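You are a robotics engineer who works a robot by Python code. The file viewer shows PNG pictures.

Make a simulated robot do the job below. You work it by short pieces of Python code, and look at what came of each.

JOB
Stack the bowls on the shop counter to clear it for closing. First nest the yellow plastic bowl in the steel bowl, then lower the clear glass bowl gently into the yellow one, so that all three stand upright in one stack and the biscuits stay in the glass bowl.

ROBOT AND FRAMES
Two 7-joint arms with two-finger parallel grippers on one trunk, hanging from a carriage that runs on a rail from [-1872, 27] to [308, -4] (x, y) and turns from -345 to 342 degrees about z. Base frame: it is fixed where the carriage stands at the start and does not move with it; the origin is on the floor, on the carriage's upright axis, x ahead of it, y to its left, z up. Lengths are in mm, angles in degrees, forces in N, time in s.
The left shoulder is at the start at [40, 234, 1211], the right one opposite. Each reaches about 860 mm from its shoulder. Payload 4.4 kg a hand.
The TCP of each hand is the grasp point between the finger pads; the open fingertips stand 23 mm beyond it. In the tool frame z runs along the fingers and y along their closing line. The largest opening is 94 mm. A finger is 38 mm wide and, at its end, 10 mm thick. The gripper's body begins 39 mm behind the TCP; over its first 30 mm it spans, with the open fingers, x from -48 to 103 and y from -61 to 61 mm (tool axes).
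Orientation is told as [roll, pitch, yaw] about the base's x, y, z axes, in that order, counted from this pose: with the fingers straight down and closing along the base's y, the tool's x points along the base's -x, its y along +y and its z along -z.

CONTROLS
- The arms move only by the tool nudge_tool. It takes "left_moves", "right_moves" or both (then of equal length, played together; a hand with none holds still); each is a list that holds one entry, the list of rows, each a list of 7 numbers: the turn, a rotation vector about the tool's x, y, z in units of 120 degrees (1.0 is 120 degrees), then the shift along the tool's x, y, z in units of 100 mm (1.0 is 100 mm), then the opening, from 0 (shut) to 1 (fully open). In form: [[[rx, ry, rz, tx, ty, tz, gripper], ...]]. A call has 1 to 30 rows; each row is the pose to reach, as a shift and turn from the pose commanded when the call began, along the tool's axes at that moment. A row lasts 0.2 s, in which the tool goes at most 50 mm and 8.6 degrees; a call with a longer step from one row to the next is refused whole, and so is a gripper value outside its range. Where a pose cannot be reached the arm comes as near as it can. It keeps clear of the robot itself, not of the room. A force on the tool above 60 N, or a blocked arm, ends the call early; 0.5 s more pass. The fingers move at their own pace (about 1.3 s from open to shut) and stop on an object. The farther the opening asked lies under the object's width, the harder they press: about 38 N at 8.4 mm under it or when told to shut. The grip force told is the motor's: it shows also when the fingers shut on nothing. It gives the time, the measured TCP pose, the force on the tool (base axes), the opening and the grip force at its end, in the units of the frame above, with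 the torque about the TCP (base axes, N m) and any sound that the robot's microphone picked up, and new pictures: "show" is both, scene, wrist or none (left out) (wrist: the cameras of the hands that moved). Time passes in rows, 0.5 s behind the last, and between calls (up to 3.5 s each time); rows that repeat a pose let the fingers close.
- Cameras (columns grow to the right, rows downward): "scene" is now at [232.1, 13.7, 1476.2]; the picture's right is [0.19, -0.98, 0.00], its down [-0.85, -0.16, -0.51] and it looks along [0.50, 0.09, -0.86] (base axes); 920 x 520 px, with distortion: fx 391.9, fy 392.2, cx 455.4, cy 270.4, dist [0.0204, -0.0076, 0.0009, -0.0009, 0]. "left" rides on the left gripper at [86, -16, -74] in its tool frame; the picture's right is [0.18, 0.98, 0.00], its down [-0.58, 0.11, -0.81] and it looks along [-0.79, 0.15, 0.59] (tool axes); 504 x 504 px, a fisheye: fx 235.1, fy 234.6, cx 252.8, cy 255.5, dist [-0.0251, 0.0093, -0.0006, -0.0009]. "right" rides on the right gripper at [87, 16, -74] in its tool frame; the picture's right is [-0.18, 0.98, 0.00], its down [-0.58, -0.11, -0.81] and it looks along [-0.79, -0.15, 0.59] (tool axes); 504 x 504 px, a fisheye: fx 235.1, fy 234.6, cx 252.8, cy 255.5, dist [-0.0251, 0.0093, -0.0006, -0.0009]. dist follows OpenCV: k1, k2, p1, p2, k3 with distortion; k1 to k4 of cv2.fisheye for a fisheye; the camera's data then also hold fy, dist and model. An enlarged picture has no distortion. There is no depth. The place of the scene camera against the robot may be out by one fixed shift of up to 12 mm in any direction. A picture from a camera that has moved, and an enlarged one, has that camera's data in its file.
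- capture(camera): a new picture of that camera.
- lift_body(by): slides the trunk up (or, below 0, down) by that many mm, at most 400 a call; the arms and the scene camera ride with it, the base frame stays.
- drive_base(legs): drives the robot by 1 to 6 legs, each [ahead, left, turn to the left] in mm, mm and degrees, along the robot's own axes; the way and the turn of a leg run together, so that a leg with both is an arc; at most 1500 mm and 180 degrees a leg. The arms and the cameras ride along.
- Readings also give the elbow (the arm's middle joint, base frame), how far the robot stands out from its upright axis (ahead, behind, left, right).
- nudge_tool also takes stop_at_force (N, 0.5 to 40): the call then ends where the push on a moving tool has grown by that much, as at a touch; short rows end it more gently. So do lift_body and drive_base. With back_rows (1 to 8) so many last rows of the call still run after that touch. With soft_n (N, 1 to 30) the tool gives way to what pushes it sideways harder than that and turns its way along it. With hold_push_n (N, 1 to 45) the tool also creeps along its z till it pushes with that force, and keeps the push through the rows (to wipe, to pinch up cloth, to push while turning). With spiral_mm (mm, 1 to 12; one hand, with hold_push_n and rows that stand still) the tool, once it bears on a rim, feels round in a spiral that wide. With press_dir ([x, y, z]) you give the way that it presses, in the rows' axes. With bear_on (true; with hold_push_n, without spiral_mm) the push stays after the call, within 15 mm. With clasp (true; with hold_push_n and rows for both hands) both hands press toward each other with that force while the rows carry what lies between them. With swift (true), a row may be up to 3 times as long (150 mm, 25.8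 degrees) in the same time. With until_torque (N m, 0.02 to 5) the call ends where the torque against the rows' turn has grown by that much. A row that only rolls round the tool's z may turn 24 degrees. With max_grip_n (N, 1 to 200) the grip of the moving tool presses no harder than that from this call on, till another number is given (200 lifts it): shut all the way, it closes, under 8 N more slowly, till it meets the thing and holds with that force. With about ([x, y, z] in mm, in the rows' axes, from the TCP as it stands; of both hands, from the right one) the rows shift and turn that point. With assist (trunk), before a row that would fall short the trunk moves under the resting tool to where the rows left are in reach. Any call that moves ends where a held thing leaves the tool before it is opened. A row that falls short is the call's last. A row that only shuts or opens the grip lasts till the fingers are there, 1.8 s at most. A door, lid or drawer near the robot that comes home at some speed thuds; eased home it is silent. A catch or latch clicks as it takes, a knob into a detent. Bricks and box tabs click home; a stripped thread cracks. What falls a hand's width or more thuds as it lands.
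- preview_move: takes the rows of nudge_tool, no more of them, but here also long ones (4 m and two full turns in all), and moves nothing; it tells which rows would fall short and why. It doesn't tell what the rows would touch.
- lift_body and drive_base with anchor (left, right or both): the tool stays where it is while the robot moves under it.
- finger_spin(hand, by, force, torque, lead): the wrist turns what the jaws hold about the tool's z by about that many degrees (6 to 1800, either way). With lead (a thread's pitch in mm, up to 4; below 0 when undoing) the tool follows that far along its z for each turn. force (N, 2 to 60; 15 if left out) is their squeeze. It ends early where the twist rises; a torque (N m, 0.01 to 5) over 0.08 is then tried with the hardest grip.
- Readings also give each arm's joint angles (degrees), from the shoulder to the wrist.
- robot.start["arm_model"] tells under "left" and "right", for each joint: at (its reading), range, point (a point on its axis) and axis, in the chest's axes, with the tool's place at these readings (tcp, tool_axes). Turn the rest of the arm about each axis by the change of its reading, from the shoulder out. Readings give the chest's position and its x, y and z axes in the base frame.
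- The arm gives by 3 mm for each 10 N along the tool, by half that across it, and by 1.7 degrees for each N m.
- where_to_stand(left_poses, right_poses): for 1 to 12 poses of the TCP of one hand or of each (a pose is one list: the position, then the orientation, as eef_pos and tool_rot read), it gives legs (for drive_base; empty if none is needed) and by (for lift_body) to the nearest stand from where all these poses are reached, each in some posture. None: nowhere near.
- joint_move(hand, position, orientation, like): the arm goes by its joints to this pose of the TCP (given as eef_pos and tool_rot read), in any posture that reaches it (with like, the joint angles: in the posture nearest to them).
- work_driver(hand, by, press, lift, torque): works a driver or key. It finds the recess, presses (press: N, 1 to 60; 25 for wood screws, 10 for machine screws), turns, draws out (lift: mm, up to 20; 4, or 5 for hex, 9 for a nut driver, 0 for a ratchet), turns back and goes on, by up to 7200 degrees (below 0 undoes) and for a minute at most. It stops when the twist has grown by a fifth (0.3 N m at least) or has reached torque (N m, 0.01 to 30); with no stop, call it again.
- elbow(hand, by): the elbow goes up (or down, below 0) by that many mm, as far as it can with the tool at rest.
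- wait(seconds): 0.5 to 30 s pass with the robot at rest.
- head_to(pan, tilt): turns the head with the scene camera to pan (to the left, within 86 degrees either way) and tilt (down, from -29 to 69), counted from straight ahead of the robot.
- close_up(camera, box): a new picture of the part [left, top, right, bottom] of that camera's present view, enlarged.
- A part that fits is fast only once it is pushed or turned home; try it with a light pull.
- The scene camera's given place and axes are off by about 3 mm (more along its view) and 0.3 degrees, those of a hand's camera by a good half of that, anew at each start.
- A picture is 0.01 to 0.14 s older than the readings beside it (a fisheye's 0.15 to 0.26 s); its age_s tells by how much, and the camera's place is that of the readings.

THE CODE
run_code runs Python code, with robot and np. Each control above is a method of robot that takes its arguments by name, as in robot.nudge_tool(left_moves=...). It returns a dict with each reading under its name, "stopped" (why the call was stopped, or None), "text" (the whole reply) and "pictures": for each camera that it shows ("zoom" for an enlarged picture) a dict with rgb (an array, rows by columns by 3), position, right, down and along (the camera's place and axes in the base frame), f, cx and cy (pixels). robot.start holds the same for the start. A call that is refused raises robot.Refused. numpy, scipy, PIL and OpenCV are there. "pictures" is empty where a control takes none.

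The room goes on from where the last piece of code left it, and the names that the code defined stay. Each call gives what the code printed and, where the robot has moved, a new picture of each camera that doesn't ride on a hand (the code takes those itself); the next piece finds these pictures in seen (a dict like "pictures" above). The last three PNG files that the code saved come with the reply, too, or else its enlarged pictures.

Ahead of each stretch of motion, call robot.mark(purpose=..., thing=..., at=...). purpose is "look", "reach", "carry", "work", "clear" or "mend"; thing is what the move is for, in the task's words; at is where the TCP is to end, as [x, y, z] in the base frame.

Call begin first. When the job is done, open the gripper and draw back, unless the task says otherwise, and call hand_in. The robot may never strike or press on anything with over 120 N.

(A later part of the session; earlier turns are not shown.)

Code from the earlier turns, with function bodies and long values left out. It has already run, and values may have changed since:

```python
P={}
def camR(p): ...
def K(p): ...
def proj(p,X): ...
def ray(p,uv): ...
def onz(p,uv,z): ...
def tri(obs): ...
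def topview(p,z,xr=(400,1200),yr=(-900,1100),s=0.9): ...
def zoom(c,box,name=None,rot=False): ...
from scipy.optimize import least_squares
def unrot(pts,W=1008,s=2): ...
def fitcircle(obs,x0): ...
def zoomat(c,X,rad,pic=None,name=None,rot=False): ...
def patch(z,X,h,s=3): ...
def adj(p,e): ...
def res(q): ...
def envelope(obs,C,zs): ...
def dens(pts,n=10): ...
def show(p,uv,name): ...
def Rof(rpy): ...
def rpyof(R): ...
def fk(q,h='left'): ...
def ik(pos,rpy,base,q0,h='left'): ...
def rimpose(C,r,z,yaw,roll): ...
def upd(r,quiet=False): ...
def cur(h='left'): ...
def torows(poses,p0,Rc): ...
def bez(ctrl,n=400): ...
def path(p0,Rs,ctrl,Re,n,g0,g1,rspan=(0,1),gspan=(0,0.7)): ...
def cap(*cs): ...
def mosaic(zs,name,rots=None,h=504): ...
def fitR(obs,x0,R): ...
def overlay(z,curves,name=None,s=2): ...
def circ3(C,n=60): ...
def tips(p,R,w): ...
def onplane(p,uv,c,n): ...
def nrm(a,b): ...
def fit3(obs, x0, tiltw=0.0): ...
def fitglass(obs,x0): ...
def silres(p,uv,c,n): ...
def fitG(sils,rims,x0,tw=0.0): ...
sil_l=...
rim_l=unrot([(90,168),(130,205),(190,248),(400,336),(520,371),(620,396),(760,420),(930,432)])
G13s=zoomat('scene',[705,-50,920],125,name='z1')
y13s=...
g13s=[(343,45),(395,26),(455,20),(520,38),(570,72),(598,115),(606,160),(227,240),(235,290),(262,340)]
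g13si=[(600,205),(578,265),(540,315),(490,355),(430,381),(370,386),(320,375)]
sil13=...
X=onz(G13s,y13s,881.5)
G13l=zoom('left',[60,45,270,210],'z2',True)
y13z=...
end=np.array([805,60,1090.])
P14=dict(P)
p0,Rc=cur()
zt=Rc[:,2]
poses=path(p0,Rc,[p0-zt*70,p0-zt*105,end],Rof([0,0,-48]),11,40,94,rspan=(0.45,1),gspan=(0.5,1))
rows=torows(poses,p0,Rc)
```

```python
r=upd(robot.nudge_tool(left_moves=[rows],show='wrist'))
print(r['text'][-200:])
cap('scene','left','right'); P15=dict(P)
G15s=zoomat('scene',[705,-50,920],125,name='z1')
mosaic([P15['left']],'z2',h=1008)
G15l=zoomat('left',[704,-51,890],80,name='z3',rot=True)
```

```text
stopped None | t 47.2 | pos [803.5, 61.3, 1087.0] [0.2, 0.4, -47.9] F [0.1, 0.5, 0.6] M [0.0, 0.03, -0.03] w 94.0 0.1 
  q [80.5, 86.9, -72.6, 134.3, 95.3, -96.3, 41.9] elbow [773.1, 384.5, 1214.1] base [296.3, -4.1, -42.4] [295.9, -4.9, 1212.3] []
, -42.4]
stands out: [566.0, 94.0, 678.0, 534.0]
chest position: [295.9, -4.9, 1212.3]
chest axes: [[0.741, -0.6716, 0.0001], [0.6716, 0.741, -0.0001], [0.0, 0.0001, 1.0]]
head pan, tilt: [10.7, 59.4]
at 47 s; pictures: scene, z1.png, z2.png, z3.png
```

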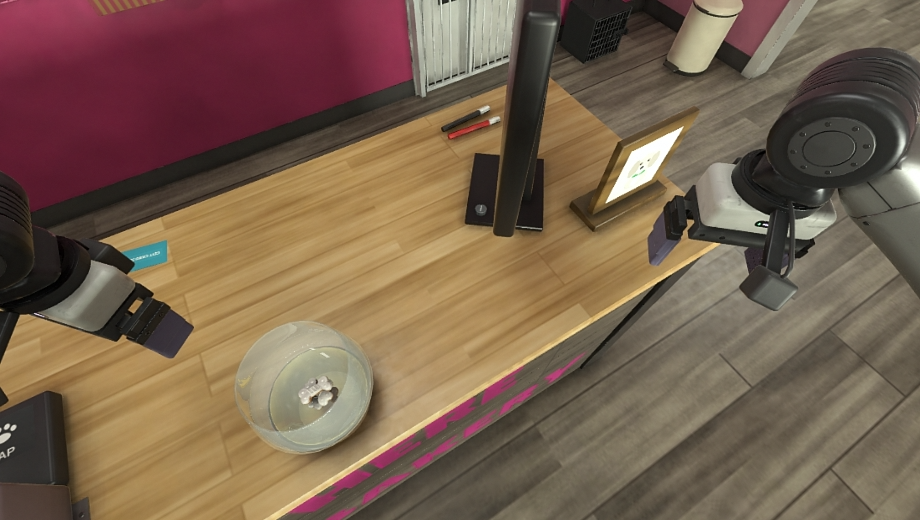

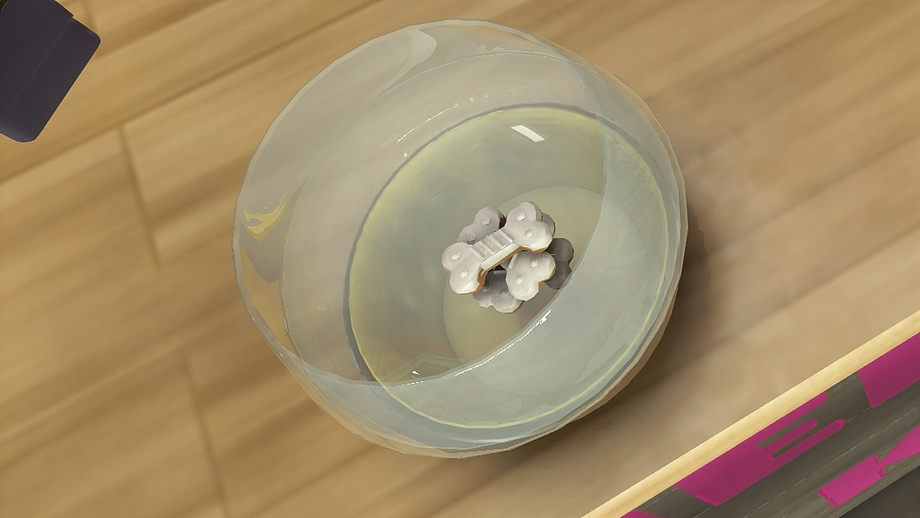

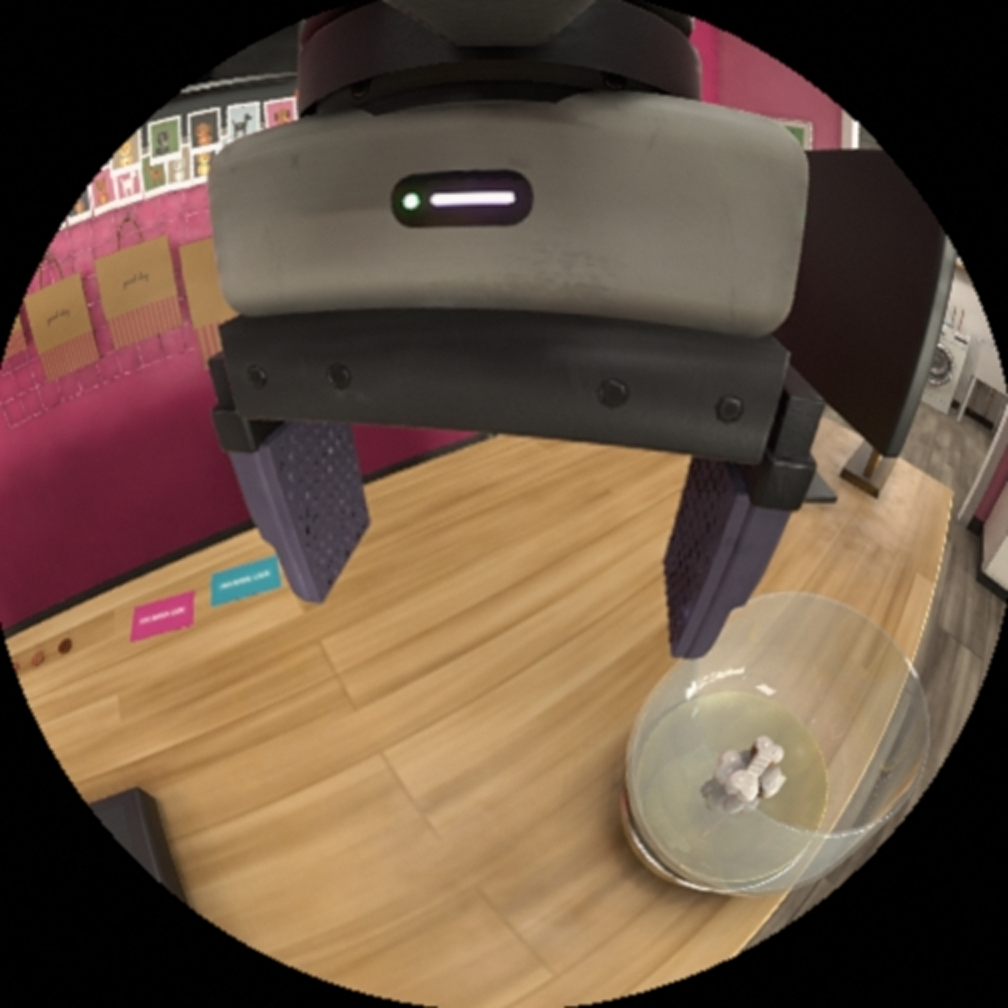

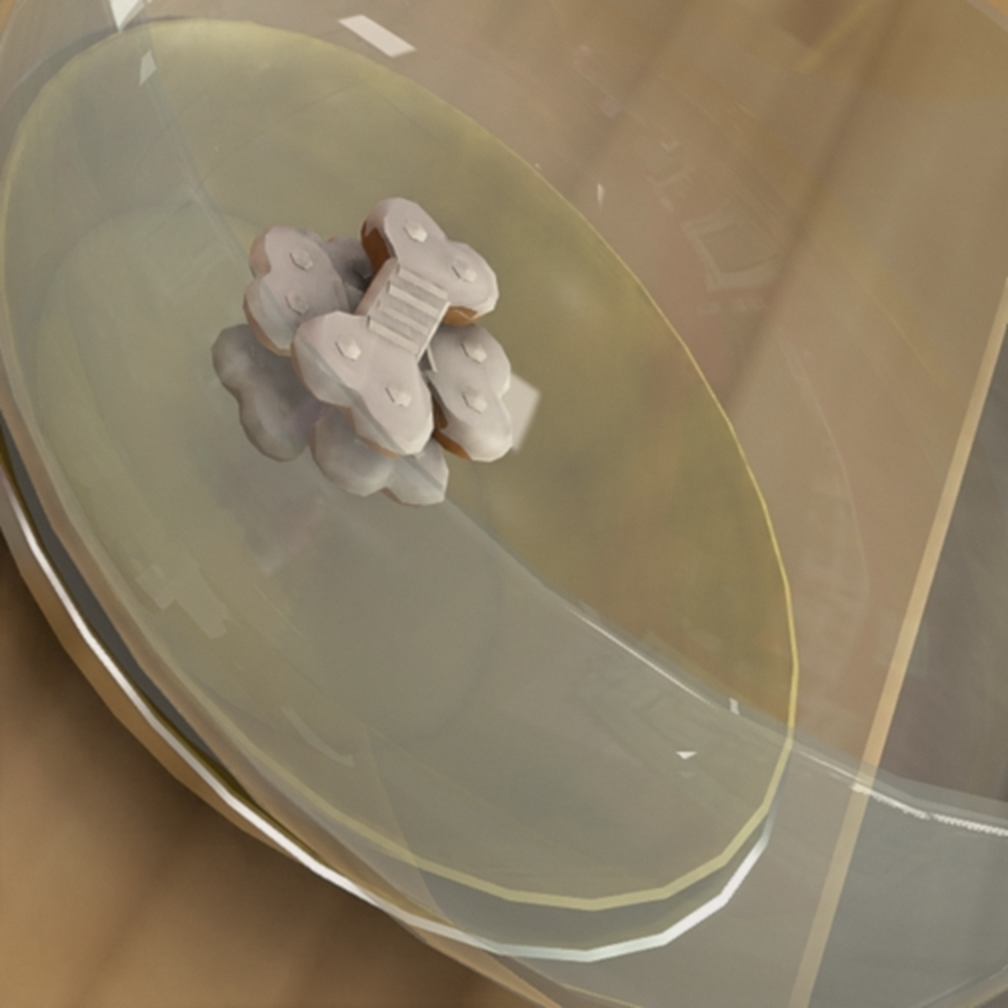

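```python
g15=[(232,240),(240,185),(272,122),(320,70),(385,33),(450,19),(515,32),(565,63),(598,112),(608,160),(240,290),(265,335)]
g15i=[(602,205),(580,265),(545,312),(495,352),(435,378),(375,383),(320,370)]
sil15=[(560,45),(610,73),(650,108),(678,162),(688,220),(682,272),(657,332),(617,386),(568,427),(512,450),(455,458),(395,450),(342,423),(305,390)]
y15=[(350,290),(361,232),(393,177),(443,132),(512,108),(572,111),(622,137),(658,185),(670,240),(661,298),(630,354),(583,400),(518,425),(455,425),(400,403),(362,355)]
gl15=unrot([(790,592),(850,608),(900,650),(926,700),(929,750),(915,797),(890,825),(745,605)])
print(fitG([(G15s,sil15)],[(G15s,g15,70.6),(G15s,g15i,68)],[705,-48,986])[:3])
print(fitG([(G15s,sil15)],[(G15s,g15,70.6),(G15s,g15i,68),(P15['left'],gl15,70.6)],[705,-48,986])[:3])
print(fit3([(G15s,y15,0,70.2)],[705,-50,882])[0])
```

```text
(array([701.9, -50.7, 987.6,  -0.2,   1.1]), 'seat', array([702.3, -52.8, 883.6]))
(array([702. , -50.3, 986.3,  -0.1,   1. ]), 'seat', array([702.2, -52.2, 882.3]))
[701.3 -52.5 881.9  -3.   -0.3]
at 47 s; pictures: none, as the robot has not moved
```

Request:
hand_in()

```text
Handed in.
```

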